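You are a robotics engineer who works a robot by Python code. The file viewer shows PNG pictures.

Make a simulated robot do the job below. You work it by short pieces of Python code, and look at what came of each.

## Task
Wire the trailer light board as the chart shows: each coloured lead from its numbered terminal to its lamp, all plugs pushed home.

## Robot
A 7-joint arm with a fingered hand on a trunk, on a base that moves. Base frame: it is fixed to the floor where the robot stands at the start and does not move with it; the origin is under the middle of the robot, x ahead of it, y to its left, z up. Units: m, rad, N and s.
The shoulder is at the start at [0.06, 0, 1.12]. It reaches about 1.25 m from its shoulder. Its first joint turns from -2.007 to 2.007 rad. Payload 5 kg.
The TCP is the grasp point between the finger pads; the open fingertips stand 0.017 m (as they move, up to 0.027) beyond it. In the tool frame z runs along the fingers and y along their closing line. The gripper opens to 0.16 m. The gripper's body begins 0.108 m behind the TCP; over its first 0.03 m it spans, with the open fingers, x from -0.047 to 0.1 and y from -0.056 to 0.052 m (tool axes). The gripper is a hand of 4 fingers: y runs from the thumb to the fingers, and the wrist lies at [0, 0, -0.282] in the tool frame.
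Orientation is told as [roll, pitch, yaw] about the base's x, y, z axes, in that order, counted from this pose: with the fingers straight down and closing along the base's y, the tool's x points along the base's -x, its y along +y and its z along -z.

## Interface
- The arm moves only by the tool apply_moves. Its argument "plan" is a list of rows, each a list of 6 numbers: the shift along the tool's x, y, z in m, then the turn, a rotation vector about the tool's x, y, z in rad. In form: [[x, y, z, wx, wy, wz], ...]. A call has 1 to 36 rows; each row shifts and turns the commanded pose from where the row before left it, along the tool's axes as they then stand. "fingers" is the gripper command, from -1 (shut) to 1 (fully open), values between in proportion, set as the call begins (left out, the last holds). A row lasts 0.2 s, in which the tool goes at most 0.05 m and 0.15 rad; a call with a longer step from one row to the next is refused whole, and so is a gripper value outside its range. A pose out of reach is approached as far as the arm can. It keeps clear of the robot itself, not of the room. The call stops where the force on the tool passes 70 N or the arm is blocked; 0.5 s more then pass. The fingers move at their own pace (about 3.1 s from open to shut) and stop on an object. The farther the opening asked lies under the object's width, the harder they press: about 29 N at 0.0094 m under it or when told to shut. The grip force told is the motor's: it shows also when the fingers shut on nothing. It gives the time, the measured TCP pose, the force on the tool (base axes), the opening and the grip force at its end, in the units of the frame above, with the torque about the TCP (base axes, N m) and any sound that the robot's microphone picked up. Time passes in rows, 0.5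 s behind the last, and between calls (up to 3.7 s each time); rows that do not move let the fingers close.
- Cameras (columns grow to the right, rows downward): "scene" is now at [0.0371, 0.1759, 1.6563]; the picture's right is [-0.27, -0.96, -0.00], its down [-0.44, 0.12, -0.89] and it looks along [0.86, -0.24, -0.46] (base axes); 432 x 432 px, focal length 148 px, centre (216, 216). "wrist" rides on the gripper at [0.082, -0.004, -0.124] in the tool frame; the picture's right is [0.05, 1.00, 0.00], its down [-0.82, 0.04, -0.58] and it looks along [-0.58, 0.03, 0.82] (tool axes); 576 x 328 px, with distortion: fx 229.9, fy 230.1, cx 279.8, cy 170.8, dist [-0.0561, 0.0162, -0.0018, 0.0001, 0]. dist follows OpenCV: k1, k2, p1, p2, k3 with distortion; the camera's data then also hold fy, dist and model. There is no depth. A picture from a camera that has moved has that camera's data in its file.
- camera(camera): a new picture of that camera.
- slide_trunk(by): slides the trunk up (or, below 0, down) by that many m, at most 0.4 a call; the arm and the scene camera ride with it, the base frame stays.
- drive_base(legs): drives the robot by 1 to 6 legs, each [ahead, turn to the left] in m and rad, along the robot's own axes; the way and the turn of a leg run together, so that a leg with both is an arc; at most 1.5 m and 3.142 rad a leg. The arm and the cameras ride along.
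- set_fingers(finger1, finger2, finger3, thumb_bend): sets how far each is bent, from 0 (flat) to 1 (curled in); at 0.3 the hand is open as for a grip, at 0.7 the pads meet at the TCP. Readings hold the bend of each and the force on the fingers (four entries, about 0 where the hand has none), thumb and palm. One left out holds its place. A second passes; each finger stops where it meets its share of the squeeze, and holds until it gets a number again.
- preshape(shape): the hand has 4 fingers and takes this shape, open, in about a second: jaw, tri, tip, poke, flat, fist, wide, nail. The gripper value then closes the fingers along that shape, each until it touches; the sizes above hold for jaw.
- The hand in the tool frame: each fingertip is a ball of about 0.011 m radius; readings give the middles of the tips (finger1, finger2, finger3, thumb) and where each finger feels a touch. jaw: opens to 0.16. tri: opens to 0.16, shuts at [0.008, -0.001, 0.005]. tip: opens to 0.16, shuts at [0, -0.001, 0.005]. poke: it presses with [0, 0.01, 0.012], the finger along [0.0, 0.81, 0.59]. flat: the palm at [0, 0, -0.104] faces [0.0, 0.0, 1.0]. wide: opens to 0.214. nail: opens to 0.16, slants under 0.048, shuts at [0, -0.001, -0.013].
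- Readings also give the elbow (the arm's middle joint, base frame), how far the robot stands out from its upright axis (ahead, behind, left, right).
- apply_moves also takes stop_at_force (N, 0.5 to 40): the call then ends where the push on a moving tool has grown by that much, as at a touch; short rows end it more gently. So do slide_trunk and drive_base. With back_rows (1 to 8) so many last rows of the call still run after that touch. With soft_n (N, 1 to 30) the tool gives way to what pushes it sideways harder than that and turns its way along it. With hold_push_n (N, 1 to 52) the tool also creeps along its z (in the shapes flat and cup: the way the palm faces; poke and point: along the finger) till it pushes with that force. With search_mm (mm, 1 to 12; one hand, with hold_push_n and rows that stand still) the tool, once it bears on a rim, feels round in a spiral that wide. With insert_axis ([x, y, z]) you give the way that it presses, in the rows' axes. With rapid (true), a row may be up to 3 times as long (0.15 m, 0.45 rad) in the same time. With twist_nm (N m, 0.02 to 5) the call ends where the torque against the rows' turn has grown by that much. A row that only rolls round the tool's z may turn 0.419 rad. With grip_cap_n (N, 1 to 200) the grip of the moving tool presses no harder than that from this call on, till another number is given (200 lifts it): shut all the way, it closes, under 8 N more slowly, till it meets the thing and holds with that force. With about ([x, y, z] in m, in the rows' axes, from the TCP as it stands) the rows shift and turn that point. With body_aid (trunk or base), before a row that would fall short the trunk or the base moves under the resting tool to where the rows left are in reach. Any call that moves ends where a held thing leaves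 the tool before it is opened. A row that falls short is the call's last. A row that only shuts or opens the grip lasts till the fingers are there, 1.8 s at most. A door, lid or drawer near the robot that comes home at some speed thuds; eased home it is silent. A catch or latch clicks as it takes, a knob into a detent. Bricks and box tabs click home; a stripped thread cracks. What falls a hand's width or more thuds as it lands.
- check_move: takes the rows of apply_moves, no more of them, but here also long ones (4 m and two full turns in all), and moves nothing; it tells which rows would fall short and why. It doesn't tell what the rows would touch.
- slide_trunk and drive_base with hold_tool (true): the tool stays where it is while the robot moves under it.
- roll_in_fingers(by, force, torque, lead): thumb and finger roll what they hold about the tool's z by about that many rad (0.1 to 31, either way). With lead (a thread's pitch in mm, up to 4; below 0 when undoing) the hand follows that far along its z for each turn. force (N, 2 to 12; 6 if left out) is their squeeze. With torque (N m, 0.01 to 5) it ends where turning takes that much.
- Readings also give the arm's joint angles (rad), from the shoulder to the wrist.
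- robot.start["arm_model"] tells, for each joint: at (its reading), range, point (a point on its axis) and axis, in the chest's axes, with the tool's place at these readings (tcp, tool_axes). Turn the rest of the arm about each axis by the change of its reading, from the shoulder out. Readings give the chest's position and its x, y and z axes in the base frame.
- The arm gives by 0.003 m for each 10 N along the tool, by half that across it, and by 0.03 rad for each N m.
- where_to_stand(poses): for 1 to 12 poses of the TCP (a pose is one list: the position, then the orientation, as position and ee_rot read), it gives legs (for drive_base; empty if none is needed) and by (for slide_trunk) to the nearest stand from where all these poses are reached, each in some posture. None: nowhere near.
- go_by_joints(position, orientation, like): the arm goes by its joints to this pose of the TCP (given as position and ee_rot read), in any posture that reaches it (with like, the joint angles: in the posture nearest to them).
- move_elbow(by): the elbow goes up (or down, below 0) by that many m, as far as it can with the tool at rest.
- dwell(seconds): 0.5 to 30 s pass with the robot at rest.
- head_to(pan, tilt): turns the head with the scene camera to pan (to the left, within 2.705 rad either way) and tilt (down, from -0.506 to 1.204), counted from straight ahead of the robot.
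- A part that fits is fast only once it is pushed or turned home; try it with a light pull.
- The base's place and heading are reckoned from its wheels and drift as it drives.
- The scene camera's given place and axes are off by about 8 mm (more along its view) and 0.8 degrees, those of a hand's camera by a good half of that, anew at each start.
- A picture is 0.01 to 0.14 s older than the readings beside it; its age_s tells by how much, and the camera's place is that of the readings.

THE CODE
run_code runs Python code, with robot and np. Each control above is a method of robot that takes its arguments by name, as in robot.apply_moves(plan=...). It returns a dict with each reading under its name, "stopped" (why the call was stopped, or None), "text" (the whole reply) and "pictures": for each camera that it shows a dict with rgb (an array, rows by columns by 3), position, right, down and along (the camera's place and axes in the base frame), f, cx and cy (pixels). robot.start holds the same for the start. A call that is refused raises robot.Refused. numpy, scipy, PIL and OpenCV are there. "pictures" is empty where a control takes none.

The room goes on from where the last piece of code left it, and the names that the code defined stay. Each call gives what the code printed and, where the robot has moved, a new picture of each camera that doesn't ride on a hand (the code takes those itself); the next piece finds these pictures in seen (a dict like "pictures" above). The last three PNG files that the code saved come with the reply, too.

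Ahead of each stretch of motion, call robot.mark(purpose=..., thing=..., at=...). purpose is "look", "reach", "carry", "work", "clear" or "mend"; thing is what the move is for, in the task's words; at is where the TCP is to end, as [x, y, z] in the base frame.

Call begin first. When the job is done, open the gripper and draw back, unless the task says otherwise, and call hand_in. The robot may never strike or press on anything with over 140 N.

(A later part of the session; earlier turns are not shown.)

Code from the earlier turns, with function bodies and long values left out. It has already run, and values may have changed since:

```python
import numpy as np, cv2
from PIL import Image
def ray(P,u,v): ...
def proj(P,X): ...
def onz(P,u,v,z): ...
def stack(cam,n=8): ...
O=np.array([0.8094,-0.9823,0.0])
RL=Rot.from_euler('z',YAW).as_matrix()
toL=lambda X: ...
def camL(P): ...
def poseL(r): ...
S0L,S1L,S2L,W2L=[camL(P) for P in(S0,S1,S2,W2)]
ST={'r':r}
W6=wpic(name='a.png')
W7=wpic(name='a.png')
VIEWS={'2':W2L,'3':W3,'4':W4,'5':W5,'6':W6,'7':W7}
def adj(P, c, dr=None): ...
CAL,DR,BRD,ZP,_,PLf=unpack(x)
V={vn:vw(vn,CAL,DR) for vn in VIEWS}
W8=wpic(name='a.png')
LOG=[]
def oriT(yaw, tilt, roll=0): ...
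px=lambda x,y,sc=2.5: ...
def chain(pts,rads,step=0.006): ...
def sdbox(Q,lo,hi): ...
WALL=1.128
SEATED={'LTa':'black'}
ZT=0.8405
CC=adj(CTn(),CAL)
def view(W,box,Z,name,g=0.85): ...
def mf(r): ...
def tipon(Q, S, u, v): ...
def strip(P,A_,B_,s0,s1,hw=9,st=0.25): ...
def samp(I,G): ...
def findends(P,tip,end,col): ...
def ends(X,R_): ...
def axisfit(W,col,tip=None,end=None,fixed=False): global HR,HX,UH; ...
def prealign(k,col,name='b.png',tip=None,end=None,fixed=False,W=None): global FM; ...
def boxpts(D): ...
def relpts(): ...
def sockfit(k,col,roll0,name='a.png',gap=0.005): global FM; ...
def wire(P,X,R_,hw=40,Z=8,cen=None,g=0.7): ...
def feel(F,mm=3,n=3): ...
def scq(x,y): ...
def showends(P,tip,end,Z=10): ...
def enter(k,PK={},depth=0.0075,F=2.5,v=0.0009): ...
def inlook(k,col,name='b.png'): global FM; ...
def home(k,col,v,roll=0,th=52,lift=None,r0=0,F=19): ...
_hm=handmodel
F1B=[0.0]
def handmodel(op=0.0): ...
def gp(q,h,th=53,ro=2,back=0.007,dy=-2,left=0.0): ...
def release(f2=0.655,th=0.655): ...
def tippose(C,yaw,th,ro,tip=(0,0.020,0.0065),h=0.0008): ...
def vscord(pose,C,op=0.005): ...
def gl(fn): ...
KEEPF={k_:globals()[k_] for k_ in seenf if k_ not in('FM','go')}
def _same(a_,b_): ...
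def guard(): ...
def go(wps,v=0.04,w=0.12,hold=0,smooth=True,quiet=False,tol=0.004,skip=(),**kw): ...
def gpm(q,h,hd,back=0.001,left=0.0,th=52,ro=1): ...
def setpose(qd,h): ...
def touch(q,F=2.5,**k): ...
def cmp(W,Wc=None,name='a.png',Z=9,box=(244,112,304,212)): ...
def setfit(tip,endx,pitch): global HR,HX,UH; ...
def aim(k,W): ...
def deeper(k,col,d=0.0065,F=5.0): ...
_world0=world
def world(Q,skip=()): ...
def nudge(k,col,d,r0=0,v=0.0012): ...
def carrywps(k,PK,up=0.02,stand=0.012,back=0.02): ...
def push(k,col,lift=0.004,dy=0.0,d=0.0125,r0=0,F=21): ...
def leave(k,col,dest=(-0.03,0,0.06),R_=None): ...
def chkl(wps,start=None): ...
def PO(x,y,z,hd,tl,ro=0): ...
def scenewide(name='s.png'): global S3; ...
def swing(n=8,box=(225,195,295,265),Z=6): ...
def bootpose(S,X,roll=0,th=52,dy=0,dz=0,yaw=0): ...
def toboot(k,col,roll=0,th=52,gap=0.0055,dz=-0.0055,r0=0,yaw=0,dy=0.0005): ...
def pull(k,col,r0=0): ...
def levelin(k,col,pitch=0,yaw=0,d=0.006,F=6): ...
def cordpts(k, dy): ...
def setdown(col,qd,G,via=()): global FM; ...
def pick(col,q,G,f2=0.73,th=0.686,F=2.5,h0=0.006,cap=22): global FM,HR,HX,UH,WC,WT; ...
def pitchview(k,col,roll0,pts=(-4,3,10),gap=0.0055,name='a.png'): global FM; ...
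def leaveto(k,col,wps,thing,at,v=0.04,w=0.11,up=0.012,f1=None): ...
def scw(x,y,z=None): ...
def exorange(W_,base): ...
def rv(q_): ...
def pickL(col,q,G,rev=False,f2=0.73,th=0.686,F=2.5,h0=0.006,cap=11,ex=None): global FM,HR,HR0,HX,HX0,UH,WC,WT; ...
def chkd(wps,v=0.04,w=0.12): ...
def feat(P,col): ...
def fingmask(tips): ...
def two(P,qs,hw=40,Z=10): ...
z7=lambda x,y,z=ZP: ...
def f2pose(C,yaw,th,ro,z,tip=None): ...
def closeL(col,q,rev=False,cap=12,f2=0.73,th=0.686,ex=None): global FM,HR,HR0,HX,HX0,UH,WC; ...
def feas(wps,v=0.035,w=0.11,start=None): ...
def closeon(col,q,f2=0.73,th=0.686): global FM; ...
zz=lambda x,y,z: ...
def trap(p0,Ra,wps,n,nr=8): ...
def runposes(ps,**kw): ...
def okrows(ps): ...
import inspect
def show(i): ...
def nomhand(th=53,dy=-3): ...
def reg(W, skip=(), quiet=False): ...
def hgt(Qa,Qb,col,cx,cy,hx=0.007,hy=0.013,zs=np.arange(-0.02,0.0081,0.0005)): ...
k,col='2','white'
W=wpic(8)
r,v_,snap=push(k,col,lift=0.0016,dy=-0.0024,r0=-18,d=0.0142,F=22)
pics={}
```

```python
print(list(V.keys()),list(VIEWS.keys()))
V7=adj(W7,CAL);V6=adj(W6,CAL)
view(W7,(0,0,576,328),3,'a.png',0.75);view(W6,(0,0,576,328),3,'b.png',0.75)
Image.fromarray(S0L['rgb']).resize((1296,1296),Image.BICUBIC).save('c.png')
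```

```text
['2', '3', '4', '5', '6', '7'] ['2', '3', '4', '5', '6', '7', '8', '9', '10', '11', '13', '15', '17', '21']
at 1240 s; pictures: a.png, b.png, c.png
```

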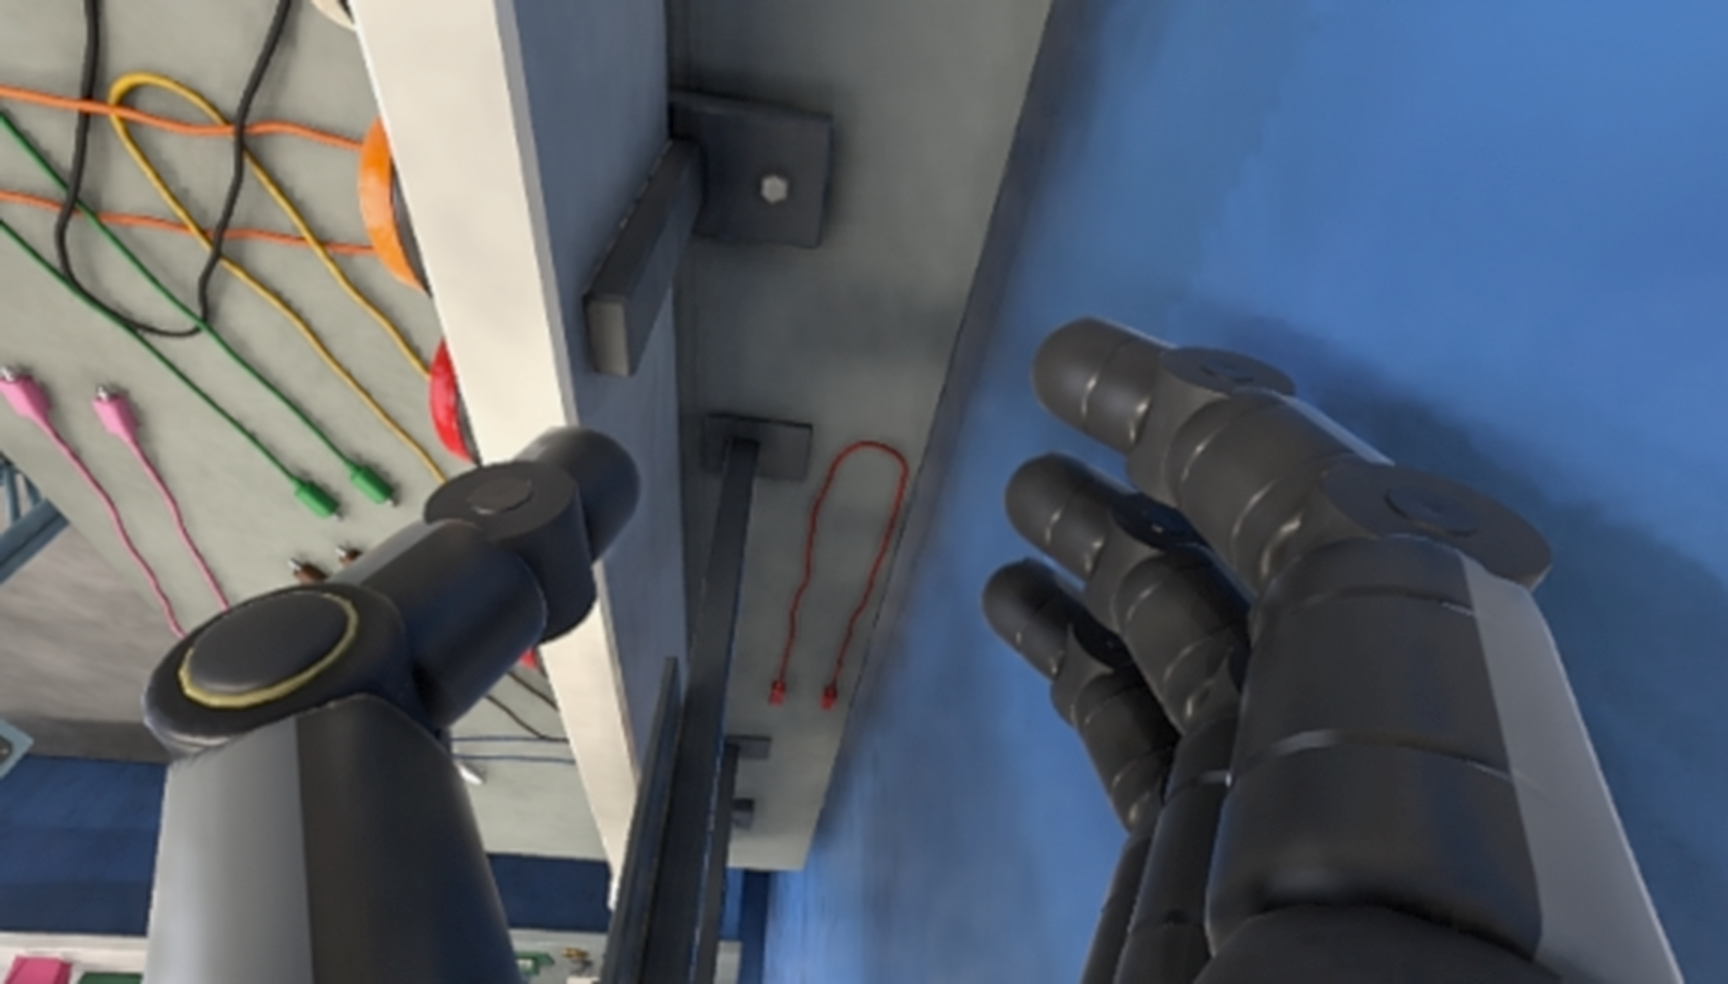

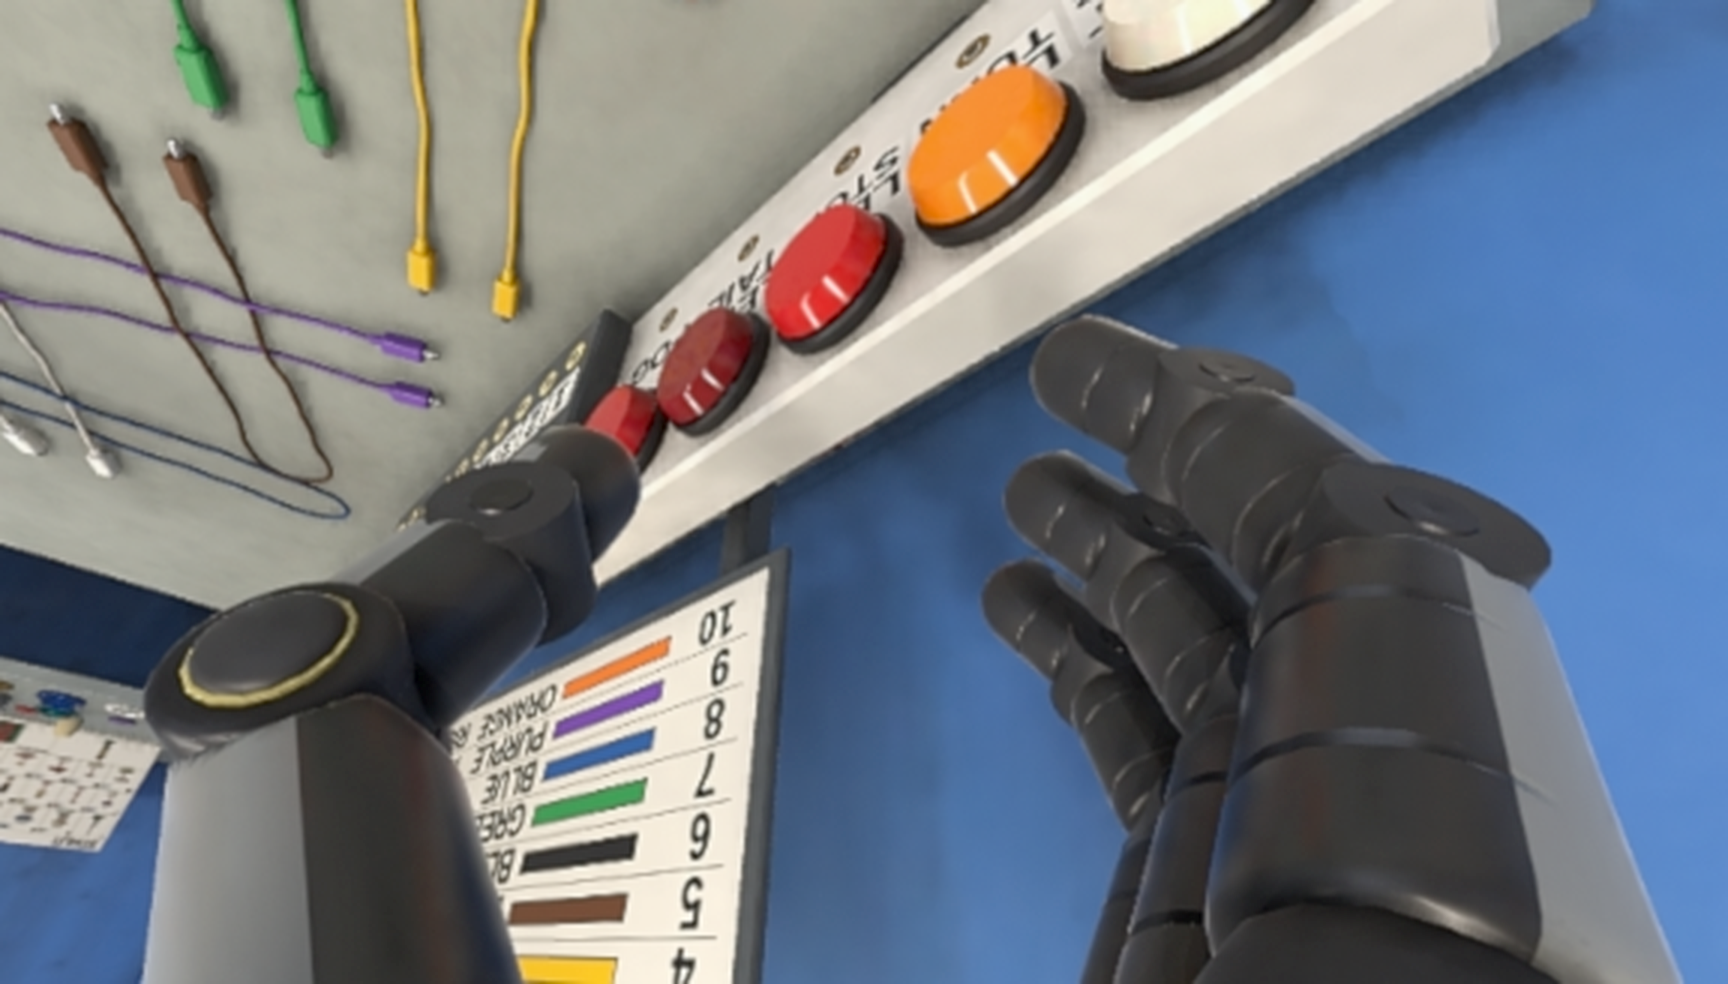

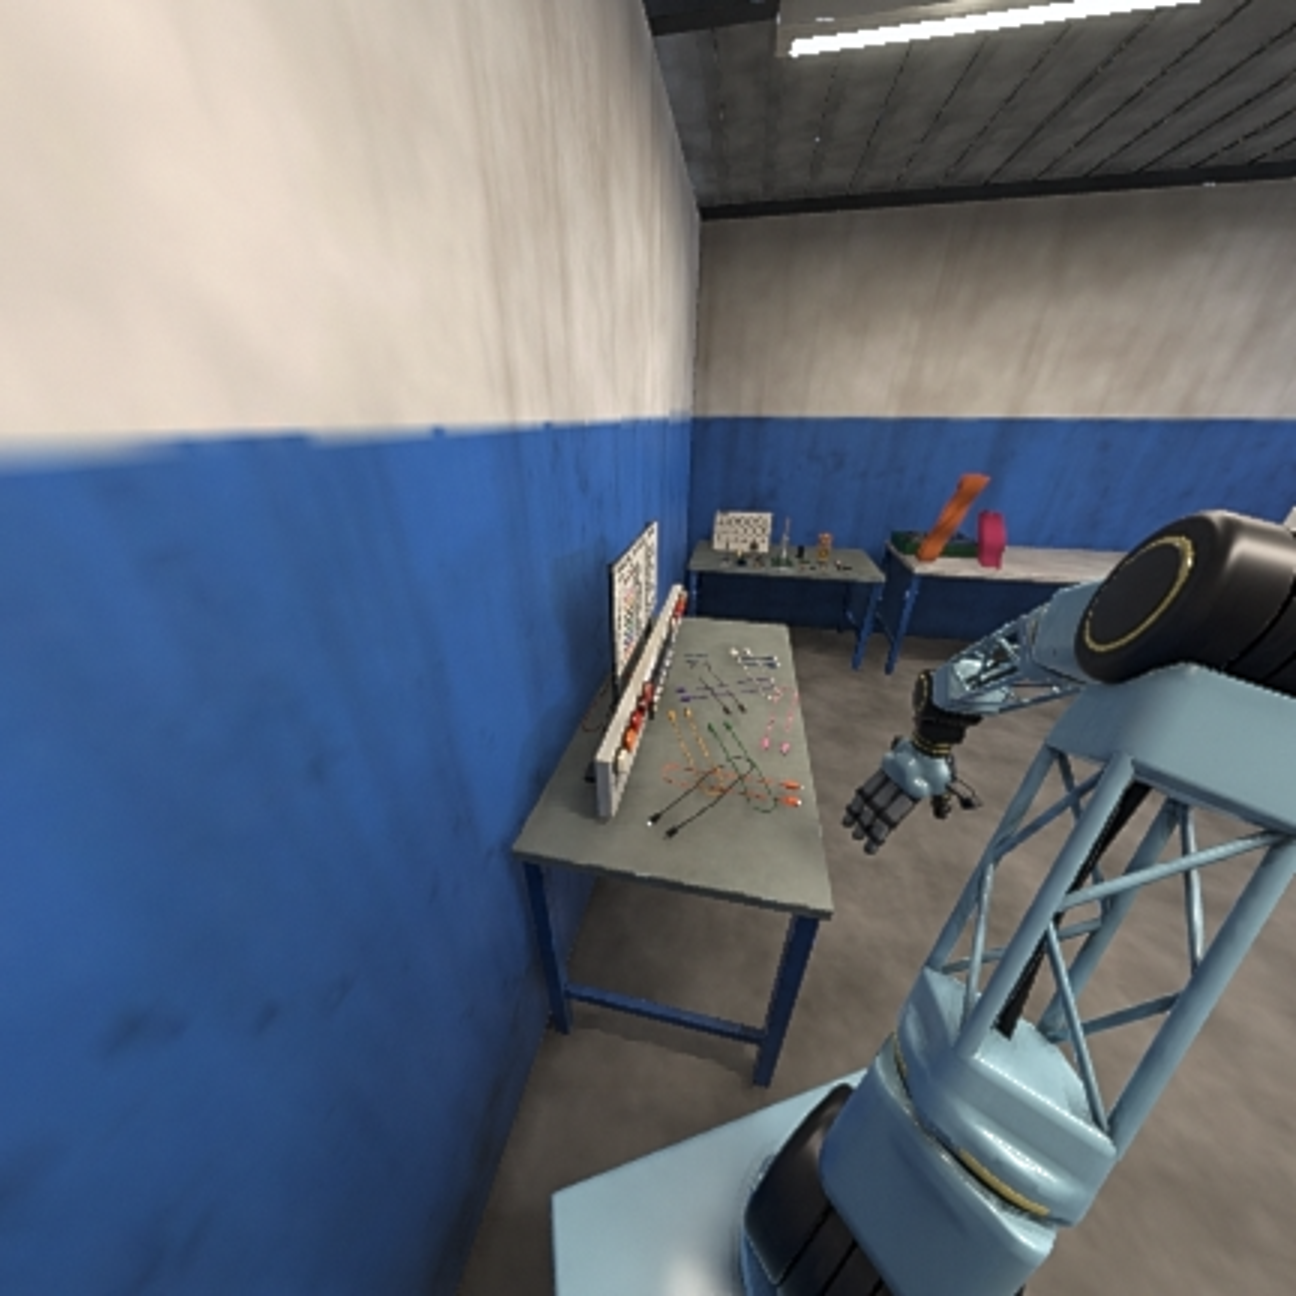

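```python
am=robot.start['arm_model'];print(am)
V7=V['7']
for nm,pts,z_ in(('cord',[(778,692),(790,640),(808,570),(812,520),(830,470),(848,448),(868,441),(892,450),(906,470),(898,510),(880,560),(858,615),(830,697)],ZT+0.002),('edge',[(1050,0),(960,330),(880,620),(806,868)],ZT),('foot',[(833,115),(820,246),(690,238),(672,92)],ZT+0.005),('postfoot',[(813,423),(806,480),(705,470),(705,415)],ZT+0.004),('post',[(757,440),(728,438)],ZT+0.004),('strut',[(700,143),(672,140),(703,200)],ZT+0.005)):
    print(nm,[tuple(onz(V7,*px(x_,y_,3),z_)[:2].round(3).tolist()) for x_,y_ in pts])
print(WALL);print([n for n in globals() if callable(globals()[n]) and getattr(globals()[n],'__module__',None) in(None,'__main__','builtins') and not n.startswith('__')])
```

```text
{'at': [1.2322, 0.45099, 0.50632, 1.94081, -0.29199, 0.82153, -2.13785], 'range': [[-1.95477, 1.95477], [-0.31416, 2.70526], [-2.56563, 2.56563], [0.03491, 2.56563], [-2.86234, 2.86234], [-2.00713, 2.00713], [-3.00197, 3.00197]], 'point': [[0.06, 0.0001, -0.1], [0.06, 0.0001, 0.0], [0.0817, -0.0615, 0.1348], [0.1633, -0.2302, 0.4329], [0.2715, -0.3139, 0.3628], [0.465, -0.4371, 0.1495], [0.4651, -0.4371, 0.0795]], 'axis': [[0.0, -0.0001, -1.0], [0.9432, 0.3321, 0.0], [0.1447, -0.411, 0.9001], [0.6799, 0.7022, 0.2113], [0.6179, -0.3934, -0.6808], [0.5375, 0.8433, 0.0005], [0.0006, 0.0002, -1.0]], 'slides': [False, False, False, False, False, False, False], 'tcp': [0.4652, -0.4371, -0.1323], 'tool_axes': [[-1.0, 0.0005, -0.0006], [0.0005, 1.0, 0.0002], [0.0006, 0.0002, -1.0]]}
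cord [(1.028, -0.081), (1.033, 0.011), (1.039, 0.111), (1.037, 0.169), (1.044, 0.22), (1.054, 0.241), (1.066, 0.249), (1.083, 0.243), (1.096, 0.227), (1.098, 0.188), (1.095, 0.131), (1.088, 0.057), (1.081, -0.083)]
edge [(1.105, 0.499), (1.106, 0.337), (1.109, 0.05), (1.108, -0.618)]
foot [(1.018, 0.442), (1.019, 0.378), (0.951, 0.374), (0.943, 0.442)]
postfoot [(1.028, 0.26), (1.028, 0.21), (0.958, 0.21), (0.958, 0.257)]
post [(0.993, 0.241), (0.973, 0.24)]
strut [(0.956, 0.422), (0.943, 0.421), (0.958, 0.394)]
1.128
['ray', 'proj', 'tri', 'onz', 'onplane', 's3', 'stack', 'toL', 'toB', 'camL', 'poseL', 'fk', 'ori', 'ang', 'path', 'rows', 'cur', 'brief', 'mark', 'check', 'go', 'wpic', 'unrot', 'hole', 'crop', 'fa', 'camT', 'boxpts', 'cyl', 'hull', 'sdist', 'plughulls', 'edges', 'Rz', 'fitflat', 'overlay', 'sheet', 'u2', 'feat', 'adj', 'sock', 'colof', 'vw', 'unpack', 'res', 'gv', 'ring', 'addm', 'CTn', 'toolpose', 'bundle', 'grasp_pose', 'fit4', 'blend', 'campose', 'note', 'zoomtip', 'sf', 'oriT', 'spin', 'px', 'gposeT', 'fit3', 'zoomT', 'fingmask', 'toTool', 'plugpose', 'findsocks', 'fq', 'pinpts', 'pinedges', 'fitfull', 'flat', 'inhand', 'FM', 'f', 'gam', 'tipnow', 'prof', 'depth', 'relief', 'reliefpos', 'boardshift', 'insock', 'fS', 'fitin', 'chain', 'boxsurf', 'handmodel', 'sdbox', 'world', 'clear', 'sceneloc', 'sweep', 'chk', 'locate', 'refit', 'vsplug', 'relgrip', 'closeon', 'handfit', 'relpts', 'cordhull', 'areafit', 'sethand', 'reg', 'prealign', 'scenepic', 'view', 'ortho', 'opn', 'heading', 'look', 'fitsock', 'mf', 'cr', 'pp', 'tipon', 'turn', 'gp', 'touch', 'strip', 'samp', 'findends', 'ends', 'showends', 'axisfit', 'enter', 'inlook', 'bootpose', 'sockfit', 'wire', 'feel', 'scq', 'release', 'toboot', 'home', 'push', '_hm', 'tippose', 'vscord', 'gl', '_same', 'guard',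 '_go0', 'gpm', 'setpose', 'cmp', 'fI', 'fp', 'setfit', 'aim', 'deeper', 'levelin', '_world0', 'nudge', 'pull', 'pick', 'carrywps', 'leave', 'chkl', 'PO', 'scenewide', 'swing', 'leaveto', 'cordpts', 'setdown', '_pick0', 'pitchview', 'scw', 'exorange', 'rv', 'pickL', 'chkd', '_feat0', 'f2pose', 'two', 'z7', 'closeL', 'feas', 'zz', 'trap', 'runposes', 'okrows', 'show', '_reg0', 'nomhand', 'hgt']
at 1240 s; pictures: none, as the robot has not moved
```

```python
print(O,RL);print(np.min([r_['stands out'] for r_,_,_ in LOG],0),robot.start.get('stands out'))
r=ST['r'];print(toL(np.array(r['elbow'])),toL(np.array(r['chest position'])),r['joint angles'],r['robot x, y, heading'])
print([ (round(r_['t']),toL(np.array(r_['elbow'])).round(2).tolist()) for r_,_,_ in LOG[::40]])
S3=camL(stack('scene',6));Image.fromarray(S3['rgb']).resize((1296,1296),Image.BICUBIC).save('c.png')
```

```text
[ 0.8094 -0.9823  0.    ] [[ 0.4784 -0.8782  0.    ]
 [ 0.8782  0.4784  0.    ]
 [ 0.      0.      1.    ]]
[0.396 0.31  0.35  0.35 ] [0.534, 0.31, 0.35, 0.545]
[ 0.4835 -0.0847  1.4   ] [ 0.0184 -0.0002  1.1178] [0.272, 0.915, 0.78, 2.026, 0.885, -1.1, 0.265] [0.8196, -0.9638, 1.072]
[(52, [0.43, 0.33, 1.46]), (140, [0.39, 0.2, 1.47]), (242, [0.42, -0.14, 1.46]), (310, [0.3, -0.34, 1.4]), (377, [0.44, -0.13, 1.44]), (469, [0.43, 0.32, 1.27]), (568, [0.42, 0.15, 1.46]), (659, [0.44, -0.01, 1.47]), (723, [0.4, -0.22, 1.44]), (816, [0.53, -0.17, 1.28]), (894, [0.49, -0.19, 1.34]), (977, [0.36, -0.24, 1.46]), (1055, [0.51, 0.2, 1.27]), (1129, [0.47, -0.12, 1.41]), (1196, [0.47, -0.14, 1.39])]
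at 1240 s; pictures: c.png
```

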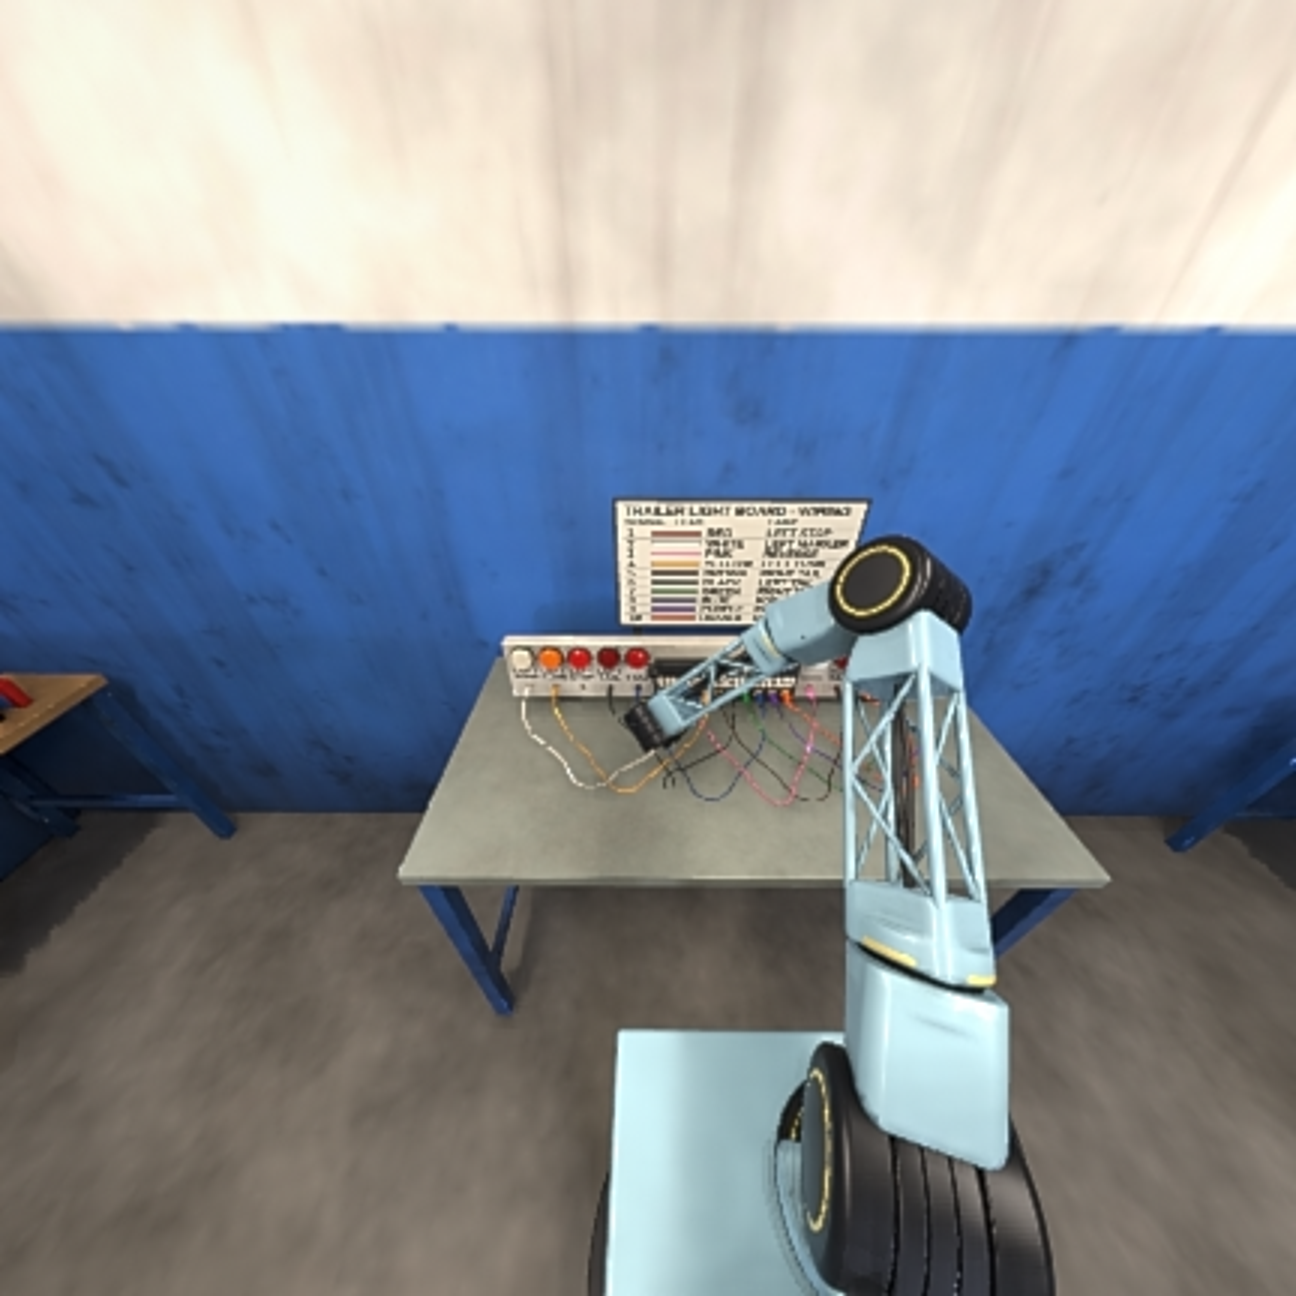

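```python
for z_ in(0.2,0.3,0.35,0.4):print(z_,onz(S3,618/3-.5,1031/3-.5,z_).round(3))
for z_ in(0.9,0.95,1.0,1.05):print(z_,onz(S3,769/3-.5,1180/3-.5,z_).round(3),onz(S3,800/3-.5,1085/3-.5,z_).round(3))
print('leg',onz(S3,505/3-.5,1012/3-.5,0).round(3))
NT2=np.array([-0.0055,0.0115,0.0188])
def hookpose(x,y,hd,tl,ro,h=0.0):
    R_=oriT(hd,tl,ro);return np.array([x,y,ZT+h])-R_@NT2,R_
LU,LF=0.501,0.463
def elbow(Sh,Wc,sw=0):
    d=Wc-Sh;D=np.linalg.norm(d);u=d/D
    if D>LU+LF-0.002:return None
    a=(LU**2-LF**2+D*D)/(2*D);h=np.sqrt(LU**2-a*a);up=np.array([0,0,1.])-u*u[2];up/=np.linalg.norm(up);rt=np.cross(u,up)
    return Sh+a*u+h*(np.cos(np.radians(sw))*up+np.sin(np.radians(sw))*rt)
def swivel(Sh,Wc,E):
    u=(Wc-Sh)/np.linalg.norm(Wc-Sh);up=np.array([0,0,1.])-u*u[2];up/=np.linalg.norm(up);rt=np.cross(u,up);return np.degrees(np.arctan2((E-Sh)@rt,(E-Sh)@up))
def armclear(pose,Sh,sw=0,E=None):
    Wc=pose[0]-0.282*pose[1][:,2];E=elbow(Sh,Wc,sw) if E is None else E
    if E is None:return -1,'reach'
    t=np.linspace(0,1,24)[:,None];Qs=np.r_[Wc+(E-Wc)*t,E+(Sh-E)*t[:18]];rad=np.r_[np.linspace(0.05,0.065,24),np.full(18,0.075)];rad[0]=0.062
    w=world(Qs);m={k_:(d_-rad).min() for k_,d_ in w.items()};k_=min(m,key=m.get);return m[k_],k_
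def handclear(pose,op=0.001,ign=('table',)):
    best=(9,'')
    for n,A in handmodel(op).items():
        for k_,d_ in world(A[:,:3]@pose[1].T+pose[0]).items():
            if k_ in ign:continue
            m=(d_-A[:,3]).min()
            if m<best[0]:best=(m,n+'/'+k_)
    return best
F1B[0]=0.66;Sh=np.array([0.078+0.19,0,1.118+0.12]);res_=[]
for hd in(-110,-100,-90,-80,-70,-60):
  for tl in(20,28,36,44):
    for ro_ in(0,6,12,18,24):
        P_=hookpose(1.064,0.229,hd,tl,ro_);h=handclear(P_);a=min(armclear(P_,Sh,s_) for s_ in(-10,0,15));res_.append((round(min(h[0],a[0])*1000,1),hd,tl,ro_,round(h[0]*1000,1),h[1],round(a[0]*1000,1),a[1]))
for x in sorted(res_,reverse=True)[:14]:print([float(v) if not isinstance(v,str) else v for v in x])
F1B[0]=0
print([(round(r_['t']),round(swivel(np.array([0.078,0,1.118]),poseL(r_)[0]-0.282*poseL(r_)[1][:,2],toL(np.array(r_['elbow']))))) for r_,_,_ in LOG[::14]])
```

```text
0.2 [0.41  0.282 0.2  ]
0.3 [0.385 0.276 0.3  ]
0.35 [0.373 0.273 0.35 ]
0.4 [0.361 0.271 0.4  ]
0.9 [0.113 0.075 0.9  ] [0.187 0.021 0.9  ]
0.95 [0.109 0.084 0.95 ] [0.178 0.034 0.95 ]
1.0 [0.105 0.092 1.   ] [0.169 0.046 1.   ]
1.05 [0.102 0.101 1.05 ] [0.16  0.058 1.05 ]
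leg [0.504 0.629 0.   ]
[-0.6, -70.0, 36.0, 6.0, 1.0, 'th/wall', -0.6, 'strut']
[-1.5, -60.0, 36.0, 0.0, 0.5, 'wrist/strut', -1.5, 'strut']
[-1.8, -110.0, 36.0, 24.0, -1.8, 'th/wall', 12.8, 'chart']
[-3.2, -80.0, 36.0, 12.0, -3.2, 'f1/post', -3.0, 'strut']
[-5.3, -70.0, 36.0, 0.0, -5.3, 'th/wall', 3.3, 'chart']
[-5.7, -60.0, 36.0, 6.0, -5.7, 'wrist/board', -1.6, 'board']
[-5.7, -100.0, 36.0, 18.0, -5.7, 'th/wall', 8.1, 'chart']
[-6.7, -90.0, 36.0, 18.0, -6.5, 'f1/post', -6.7, 'strut']
[-7.3, -80.0, 44.0, 6.0, -7.3, 'th/wall', -1.4, 'strut']
[-7.3, -100.0, 36.0, 24.0, -5.3, 'wrist/strut', -7.3, 'strut']
[-8.0, -70.0, 36.0, 12.0, -8.0, 'f1/post', -6.6, 'strut']
[-8.1, -80.0, 36.0, 6.0, -8.1, 'th/wall', 2.8, 'chart']
[-8.1, -90.0, 36.0, 12.0, -8.1, 'th/wall', 4.2, 'chart']
[-8.1, -100.0, 44.0, 24.0, -1.1, 'th/wall', -8.1, 'strut']
[(52, -12), (80, 16), (115, -2), (145, -6), (174, 61), (228, 3), (246, 2), (269, -5), (295, 0), (319, 34), (340, 19), (368, 5), (418, -41), (444, -54), (466, -61), (487, -48), (536, 0), (565, 1), (588, -2), (613, 0), (659, 0), (680, -11), (705, 12), (734, 38), (775, 42), (800, 38), (822, 53), (854, 38), (884, 46), (921, 37), (946, 42), (968, 23), (989, 19), (1029, 45), (1049, 41), (1074, 42), (1102, 32), (1125, 33), (1147, 56), (1169, 43), (1196, 39), (1215, 33), (1236, 35)]
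at 1240 s; pictures: none, as the robot has not moved
```

```python
def wallimg(P,X,y0=-0.3,y1=0.75,z0=0.86,z1=1.45,res=0.002):
    ys=np.arange(y1,y0,-res);zs=np.arange(z1,z0,-res);Y,Z=np.meshgrid(ys,zs);Q=np.c_[np.full(Y.size,X),Y.ravel(),Z.ravel()]
    c=Q-P['position'];dep=c@P['along'];bad=(dep<0.03)|(np.hypot(c@P['right'],c@P['down'])>1.7*dep);uv=proj(P,Q);uv[bad]=-10
    return cv2.remap(P['rgb'],uv[:,0].reshape(Y.shape).astype(np.float32),uv[:,1].reshape(Y.shape).astype(np.float32),cv2.INTER_CUBIC)
def hp(im):
    g=im[...,2].astype(np.float32);m=((im[...,2].astype(int)-im[...,0])>40).astype(np.float32);m=cv2.erode(m,np.ones((7,7)))
    b=cv2.GaussianBlur(g*m,(0,0),10)/(cv2.GaussianBlur(m,(0,0),10)+1e-6);s=cv2.GaussianBlur(g*m,(0,0),2)/(cv2.GaussianBlur(m,(0,0),2)+1e-6)
    return np.where(m>0,(s-b)/(b+1),0),m
VW={'4':V['4'],'5':V['5'],'6':V['6'],'7':V['7'],'8':adj(W8,CAL),'S':S3}
ims=[np.clip(128+hp(wallimg(P,1.128))[0]*2500,0,255).astype(np.uint8) for P in VW.values()]
Image.fromarray(np.vstack([np.hstack(ims[:3]),np.hstack(ims[3:])])).save('a.png')
for a,b in(('6','7'),('4','6'),('5','6'),('4','7'),('S','6'),('S','7'),('8','6'),('4','5')):
    out=[]
    for X in np.arange(1.09,1.2,0.005):
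        (A_,ma),(B_,mb)=hp(wallimg(VW[a],X)),hp(wallimg(VW[b],X));m=(ma*mb)>0
        out.append((np.corrcoef(np.clip(A_[m],-.04,.04),np.clip(B_[m],-.04,.04))[0,1] if m.sum()>500 else -1,X,m.sum()))
    print(a,b,np.round(max(out),3),np.round([o[0] for o in out],2))
```

```text
6 7 [    0.597     1.13  13007.   ] [ 0.   -0.25 -0.44 -0.38 -0.19  0.06  0.28  0.45  0.6   0.56  0.34  0.09 -0.11 -0.21 -0.2  -0.15 -0.06  0.04  0.12  0.22  0.31  0.33]
4 6 [ -1.      1.195 229.   ] [-1 -1 -1 -1 -1 -1 -1 -1 -1 -1 -1 -1 -1 -1 -1 -1 -1 -1 -1 -1 -1 -1]
5 6 [   0.79     1.125 4454.   ] [-0.16 -0.08  0.06  0.23  0.39  0.56  0.71  0.79  0.76  0.6   0.41  0.22  0.07 -0.02 -0.11 -0.15 -0.18 -0.17 -0.15 -0.13 -0.1  -0.08]
4 7 [ -1.      1.195 329.   ] [-1 -1 -1 -1 -1 -1 -1 -1 -1 -1 -1 -1 -1 -1 -1 -1 -1 -1 -1 -1 -1 -1]
S 6 [   0.242    1.195 5824.   ] [0.   0.02 0.06 0.09 0.11 0.11 0.11 0.11 0.11 0.11 0.11 0.11 0.11 0.13 0.15 0.17 0.2  0.21 0.22 0.23 0.23 0.24]
S 7 [   0.293    1.17  4293.   ] [-0.11  0.2   0.29  0.25  0.14 -0.03 -0.12 -0.07  0.04  0.13  0.14  0.18  0.23  0.26  0.28  0.29  0.29  0.27  0.23  0.13 -0.   -0.1 ]
8 6 [   0.506    1.095 3366.   ] [ 0.48  0.51  0.48  0.44  0.39  0.35  0.3   0.24  0.18  0.1   0.06  0.02 -0.02 -0.04 -0.08 -0.11 -0.15 -0.19 -0.23 -0.27 -0.3  -0.33]
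4 5 [-1.     1.195  0.   ] [-1 -1 -1 -1 -1 -1 -1 -1 -1 -1 -1 -1 -1 -1 -1 -1 -1 -1 -1 -1 -1 -1]
at 1240 s; pictures: a.png
```

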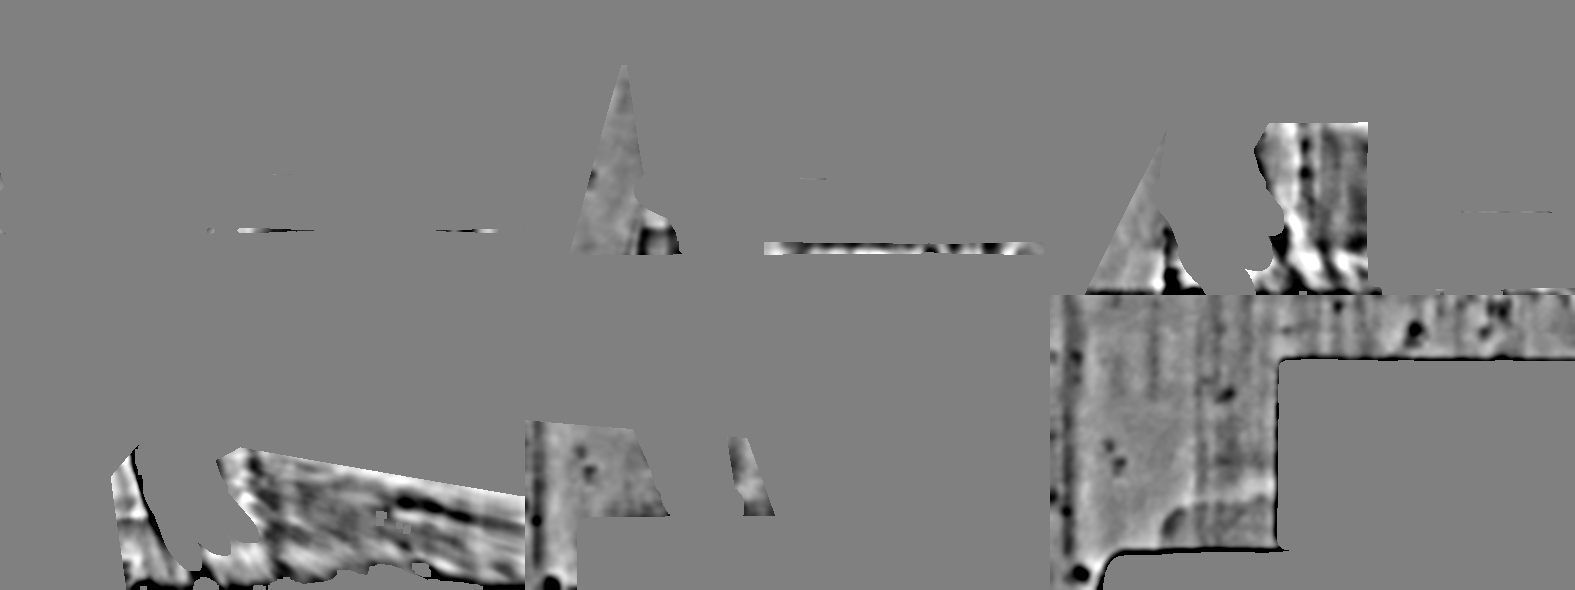

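```python
for z_ in(1.0,1.01,1.02,1.033):print(z_,[tuple(onz(V7,*px(x_,y_,3),z_)[:2].round(3).tolist()) for x_,y_ in((588,292),(625,295),(632,375),(595,372),(495,0),(565,425),(515,0),(578,425))])
V6=V['6']
for X_ in(0.96,0.965,0.97):
    n=np.array([1.,0,0]);f_=lambda P,u:(lambda d:P['position']+d*(X_-P['position'][0])/d[0])(onz(P,*u,P['position'][2]-0.1)-P['position'])
    print(X_,f_(V6,px(790,548,3)).round(3),f_(V6,px(760,984,3)).round(3),f_(S3,(613/3-.5,498/3-.5)).round(3),f_(S3,(619/3-.5,625/3-.5)).round(3))
print([tuple(onz(V7,*px(x_,y_,3),1.045)[:2].round(3).tolist()) for x_,y_ in((667,658),(680,660))])
print(sorted(set((r_['bend'][3],tuple(r_['fingertips'][3])) for r_,_,_ in LOG if r_['finger forces'][4]<0.3 and (r_['bend'][3]>0.7 or r_['bend'][3]<0.6)))[:40])
view(W,(0,0,576,328),2.5,'a.png',0.6)
```

```text
1.0 [(0.944, 0.422), (0.956, 0.423), (0.956, 0.392), (0.943, 0.392), (0.93, 0.498), (0.929, 0.367), (0.935, 0.498), (0.934, 0.367)]
1.01 [(0.948, 0.428), (0.959, 0.428), (0.959, 0.399), (0.947, 0.399), (0.934, 0.499), (0.933, 0.375), (0.939, 0.5), (0.938, 0.376)]
1.02 [(0.951, 0.433), (0.962, 0.434), (0.962, 0.406), (0.95, 0.406), (0.938, 0.501), (0.938, 0.383), (0.943, 0.502), (0.942, 0.384)]
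1.033 [(0.955, 0.441), (0.965, 0.441), (0.965, 0.416), (0.954, 0.415), (0.944, 0.504), (0.943, 0.394), (0.948, 0.504), (0.947, 0.395)]
0.96 [0.96  0.294 1.05 ] [0.96  0.295 1.213] [0.96  0.274 1.366] [0.96  0.274 1.065]
0.965 [0.965 0.288 1.045] [0.965 0.289 1.213] [0.965 0.274 1.365] [0.965 0.274 1.061]
0.97 [0.97  0.283 1.041] [0.97  0.284 1.213] [0.97  0.275 1.363] [0.97  0.275 1.058]
[(0.971, 0.286), (0.977, 0.286)]
[(0.37, (0.0, -0.0146, 0.0029)), (0.37, (0.0001, -0.0203, 0.0053)), (0.37, (0.0002, -0.0173, 0.0024)), (0.37, (0.0003, -0.0347, 0.0052)), (0.38, (0.0, -0.0173, 0.0015)), (0.4, (0.0004, -0.0265, 0.0017)), (0.54, (0.0002, -0.0408, 0.0016)), (0.54, (0.0002, -0.038, -0.0004)), (0.55, (0.0005, -0.035, 0.0)), (0.57, (0.001, -0.0401, 0.0042)), (0.59, (-0.0001, -0.0299, 0.0022))]
at 1240 s; pictures: a.png
```

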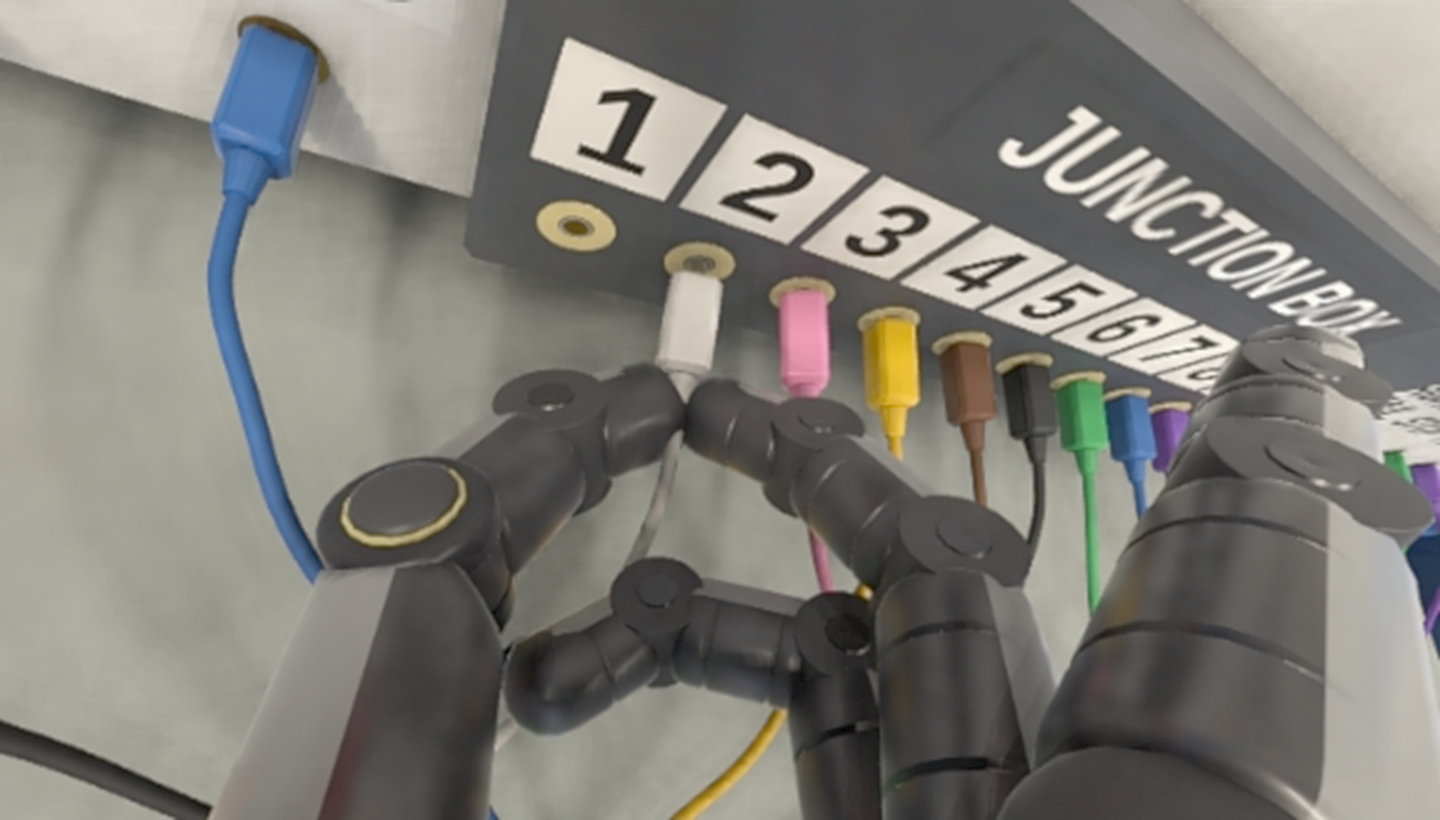

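```python
def ontool(u,v,x):
    o,d=ray(CC,*px(u,v,2.5));return o+d*(x-o[0])/d[0]
for nm,u,v in(('th knuckle face centre',405,505),('th knuckle face outer',318,525),('th knuckle face inner',495,505),('th mid joint centre',550,398),('th mid outer',495,400),('th base outer',210,818),('f2 knuckle centre',965,535),('f2 knuckle outer',1037,555),('f2 mid centre',822,424),('f2 prox outer',1052,690)):
    print(nm,[ontool(u,v,x).round(4).tolist() for x in(0.0,0.011,0.016)])
print(ST['r']['fingertips'])
```

```text
th knuckle face centre [[0.0, -0.0578, -0.0339], [0.011, -0.0503, -0.0454], [0.016, -0.0468, -0.0507]]
th knuckle face outer [[0.0, -0.0724, -0.0407], [0.011, -0.0629, -0.0513], [0.016, -0.0586, -0.0561]]
th knuckle face inner [[0.0, -0.0395, -0.0328], [0.011, -0.0344, -0.0444], [0.016, -0.0321, -0.0497]]
th mid joint centre [[0.0, -0.037, 0.009], [0.011, -0.0322, -0.0083], [0.016, -0.03, -0.0161]]
th mid outer [[0.0, -0.0511, 0.0069], [0.011, -0.0444, -0.01], [0.016, -0.0414, -0.0177]]
th base outer [[-0.0, -0.0588, -0.092], [0.011, -0.0511, -0.0957], [0.016, -0.0476, -0.0974]]
f2 knuckle centre [[0.0, 0.0576, -0.0371], [0.011, 0.0497, -0.0481], [0.016, 0.0462, -0.0532]]
f2 knuckle outer [[0.0, 0.0706, -0.0422], [0.011, 0.0611, -0.0526], [0.016, 0.0567, -0.0573]]
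f2 mid centre [[0.0, 0.0344, 0.0017], [0.011, 0.0296, -0.0145], [0.016, 0.0275, -0.0219]]
f2 prox outer [[0.0, 0.059, -0.0714], [0.011, 0.051, -0.0779], [0.016, 0.0474, -0.0808]]
[[0.0296, 0.1273, -0.0167], [-0.0001, 0.0067, 0.0021], [-0.0301, -0.0267, -0.0537], [0.0, -0.011, 0.0034]]
at 1240 s; pictures: none, as the robot has not moved
```

```python
_world1=world
def world(Q,skip=()):
    o=_world1(Q,skip)
    o['strut']=np.minimum(sdbox(Q,(0.94,0.39,ZT),(0.959,0.426,1.005)),sdbox(Q,(0.94,-0.425,ZT),(0.959,-0.385,1.005)))
    o['board']=sdbox(Q,(BRD[0],BRD[1]-0.543,0.862),(0.947,BRD[1]+0.547,1.033))
    o['chart']=sdbox(Q,(0.96,-0.266,1.043),(0.978,0.288,1.37))
    o['post']=np.minimum(sdbox(Q,(0.971,0.218,ZT),(0.994,0.243,1.36)),sdbox(Q,(0.971,-0.225,ZT),(0.994,-0.198,1.36)))
    o['foot']=np.minimum(sdbox(Q,(0.89,0.372,ZT),(1.02,0.445,ZT+0.011)),sdbox(Q,(0.955,0.208,ZT),(1.03,0.262,ZT+0.005)))
    return o
KEEPF=[f for f in KEEPF]
def hookhand():
    H=dict(handmodel(0.0));f_=lambda x,t:np.r_[chain([(x,t,.003),(x,t+.0215,-.0155),(x,.0495+(t-.0067)*.45,-.05),(x,.045,-.11)],[.011,.0115,.0125,.014])]
    H['f2']=np.r_[f_(0,.0095),[[s_*.0055,.0065,.017,0] for s_ in(-1,1)]];H['f1']=f_(.03,.012)
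    H['th']=np.r_[chain([(0,-.012,.004),(0,-.031,-.016),(0,-.049,-.049),(0,-.04,-.11)],[.012,.013,.0145,.016]),[[s_*.0077,-.014,.018,0] for s_ in(-1,1)]]
    H['wrist']=chain([(0,0,-.17),(0,0,-.23),(0,0,-.282)],[.045,.048,.058],0.02)
    return H
HH=hookhand();NT2=np.array([-0.0055,0.0065,0.0175])
def handclear(pose,ign=('table',)):
    best=(9,'')
    for n,A in HH.items():
        for k_,d_ in world(A[:,:3]@pose[1].T+pose[0]).items():
            if k_ in ign:continue
            m=(d_-A[:,3]).min()
            if m<best[0]:best=(m,n+'/'+k_)
    return best
for Sh in(np.array([0.078+0.17,0,1.118]),np.array([0.078+0.17,0,1.118+0.2]),np.array([0.078+0.17,0.15,1.118+0.15])):
  res_=[]
  for hd in(-110,-100,-90,-80,-70,-60):
   for tl in(30,34,38,42,46):
    for ro_ in(0,4,8,12,16,20):
        P_=hookpose(1.061,0.226,hd,tl,ro_);h=handclear(P_)
        if h[0]<0.002:continue
        a=min(armclear(P_,Sh,s_) for s_ in(-10,0,15));res_.append((round(min(h[0],a[0])*1000,1),hd,tl,ro_,round(h[0]*1000,1),h[1],round(a[0]*1000,1),a[1]))
  print(Sh)
  for x in sorted(res_,reverse=True)[:7]:print('  ',[float(v) if not isinstance(v,str) else v for v in x])
```

```text
[0.248 0.    1.118]
   [5.1, -80.0, 46.0, 0.0, 5.5, 'th/wall', 5.1, 'board']
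   [4.9, -80.0, 42.0, 0.0, 4.9, 'th/wall', 12.7, 'chart']
   [1.6, -100.0, 46.0, 16.0, 2.7, 'palm/wall', 1.6, 'board']
   [-0.4, -80.0, 38.0, 0.0, 4.2, 'th/wall', -0.4, 'chart']
   [-13.8, -80.0, 34.0, 0.0, 3.5, 'th/wall', -13.8, 'chart']
   [-27.9, -80.0, 30.0, 0.0, 2.8, 'th/wall', -27.9, 'chart']
[0.248 0.    1.318]
   [5.5, -80.0, 46.0, 0.0, 5.5, 'th/wall', 11.0, 'board']
   [4.9, -80.0, 42.0, 0.0, 4.9, 'th/wall', 15.4, 'chart']
   [2.7, -100.0, 46.0, 16.0, 2.7, 'palm/wall', 6.2, 'board']
   [1.9, -80.0, 38.0, 0.0, 4.2, 'th/wall', 1.9, 'chart']
   [-12.5, -80.0, 34.0, 0.0, 3.5, 'th/wall', -12.5, 'chart']
   [-27.6, -80.0, 30.0, 0.0, 2.8, 'th/wall', -27.6, 'chart']
[0.248 0.15  1.268]
   [5.5, -80.0, 46.0, 0.0, 5.5, 'th/wall', 20.0, 'board']
   [4.9, -80.0, 42.0, 0.0, 4.9, 'th/wall', 26.0, 'chart']
   [4.2, -80.0, 38.0, 0.0, 4.2, 'th/wall', 12.7, 'chart']
   [2.7, -100.0, 46.0, 16.0, 2.7, 'palm/wall', 19.6, 'wall']
   [-1.2, -80.0, 34.0, 0.0, 3.5, 'th/wall', -1.2, 'chart']
   [-15.9, -80.0, 30.0, 0.0, 2.8, 'th/wall', -15.9, 'chart']
at 1240 s; pictures: none, as the robot has not moved
```

```python
from scipy.optimize import minimize
F1A=HH['f1'].copy();F1C=chain([(.03,-.025,-.052),(.03,-.008,-.038),(.03,.035,-.049),(.03,.045,-.11)],[.011,.011,.013,.014])
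def allc(pose,ign=('table',),top=5):
    o=[]
    for n,A in HH.items():
        for k_,d_ in world(A[:,:3]@pose[1].T+pose[0]).items():
            if k_ not in ign:o.append((round(float((d_-A[:,3]).min())*1000,1),n+'/'+k_))
    return sorted(o)[:top]
for nm,f1_ in(('alongside',F1A),('curled',F1C)):
  HH['f1']=f1_
  for Sh in(np.array([0.248,0,1.32]),np.array([0.248,0.15,1.3])):
    def cost(v):
        P_=hookpose(*v[:2],*(v[2:]*1000));pen=max(0,np.hypot(v[0]-1.071,v[1]+0.003-0.222)-0.0175)*5+max(0,-v[4])*3
        return -min(handclear(P_)[0],min(armclear(P_,Sh,s_)[0] for s_ in(-5,10))-0.006)+pen
    best=min((minimize(cost,np.array(x0),method='Nelder-Mead',options=dict(maxfev=260,initial_simplex=np.array(x0)+np.r_[np.zeros((1,5)),np.eye(5)*0.003])) for x0 in([1.06,0.228,-0.08,0.042,0.002],[1.06,0.228,-0.095,0.044,0.012])),key=lambda s:s.fun)
    v=best.x;P_=hookpose(*v[:2],*(v[2:]*1000));print(nm,Sh,round(-best.fun*1000,1),v[:2].round(4),(v[2:]*1000).round(1),allc(P_),armclear(P_,Sh,10),(P_[0]-0.282*P_[1][:,2]).round(3))
```

```text
alongside [0.248 0.    1.32 ] 7.2 [1.0635 0.2294] [-73.9  39.4   0. ] [(7.2, 'th/wall'), (7.3, 'f1/post'), (7.3, 'f2/post'), (12.0, 'f2/foot'), (14.7, 'palm/wall')] (np.float64(0.017172291053647537), 'chart') [1.018 0.41  1.075]
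alongside [0.248 0.15  1.3  ] 7.2 [1.0635 0.2294] [-73.9  39.4   0. ] [(7.2, 'th/wall'), (7.3, 'f1/post'), (7.3, 'f2/post'), (12.0, 'f2/foot'), (14.7, 'palm/wall')] (np.float64(0.020842280792779763), 'board') [1.018 0.41  1.075]
curled [0.248 0.    1.32 ] 9.4 [1.0613 0.2336] [-78.6  38.7   4.3] [(9.4, 'f2/post'), (9.4, 'th/wall'), (9.5, 'f2/foot'), (11.9, 'f1/post'), (15.3, 'palm/post')] (np.float64(0.018255581836618837), 'board') [1.014 0.411 1.078]
curled [0.248 0.15  1.3  ] 9.7 [1.0604 0.2328] [-76.1  41.6   0.9] [(9.7, 'f2/foot'), (9.7, 'th/wall'), (10.0, 'f2/post'), (15.8, 'f1/post'), (19.0, 'palm/wall')] (np.float64(0.01577611689962667), 'board') [1.016 0.423 1.068]
at 1240 s; pictures: none, as the robot has not moved
```

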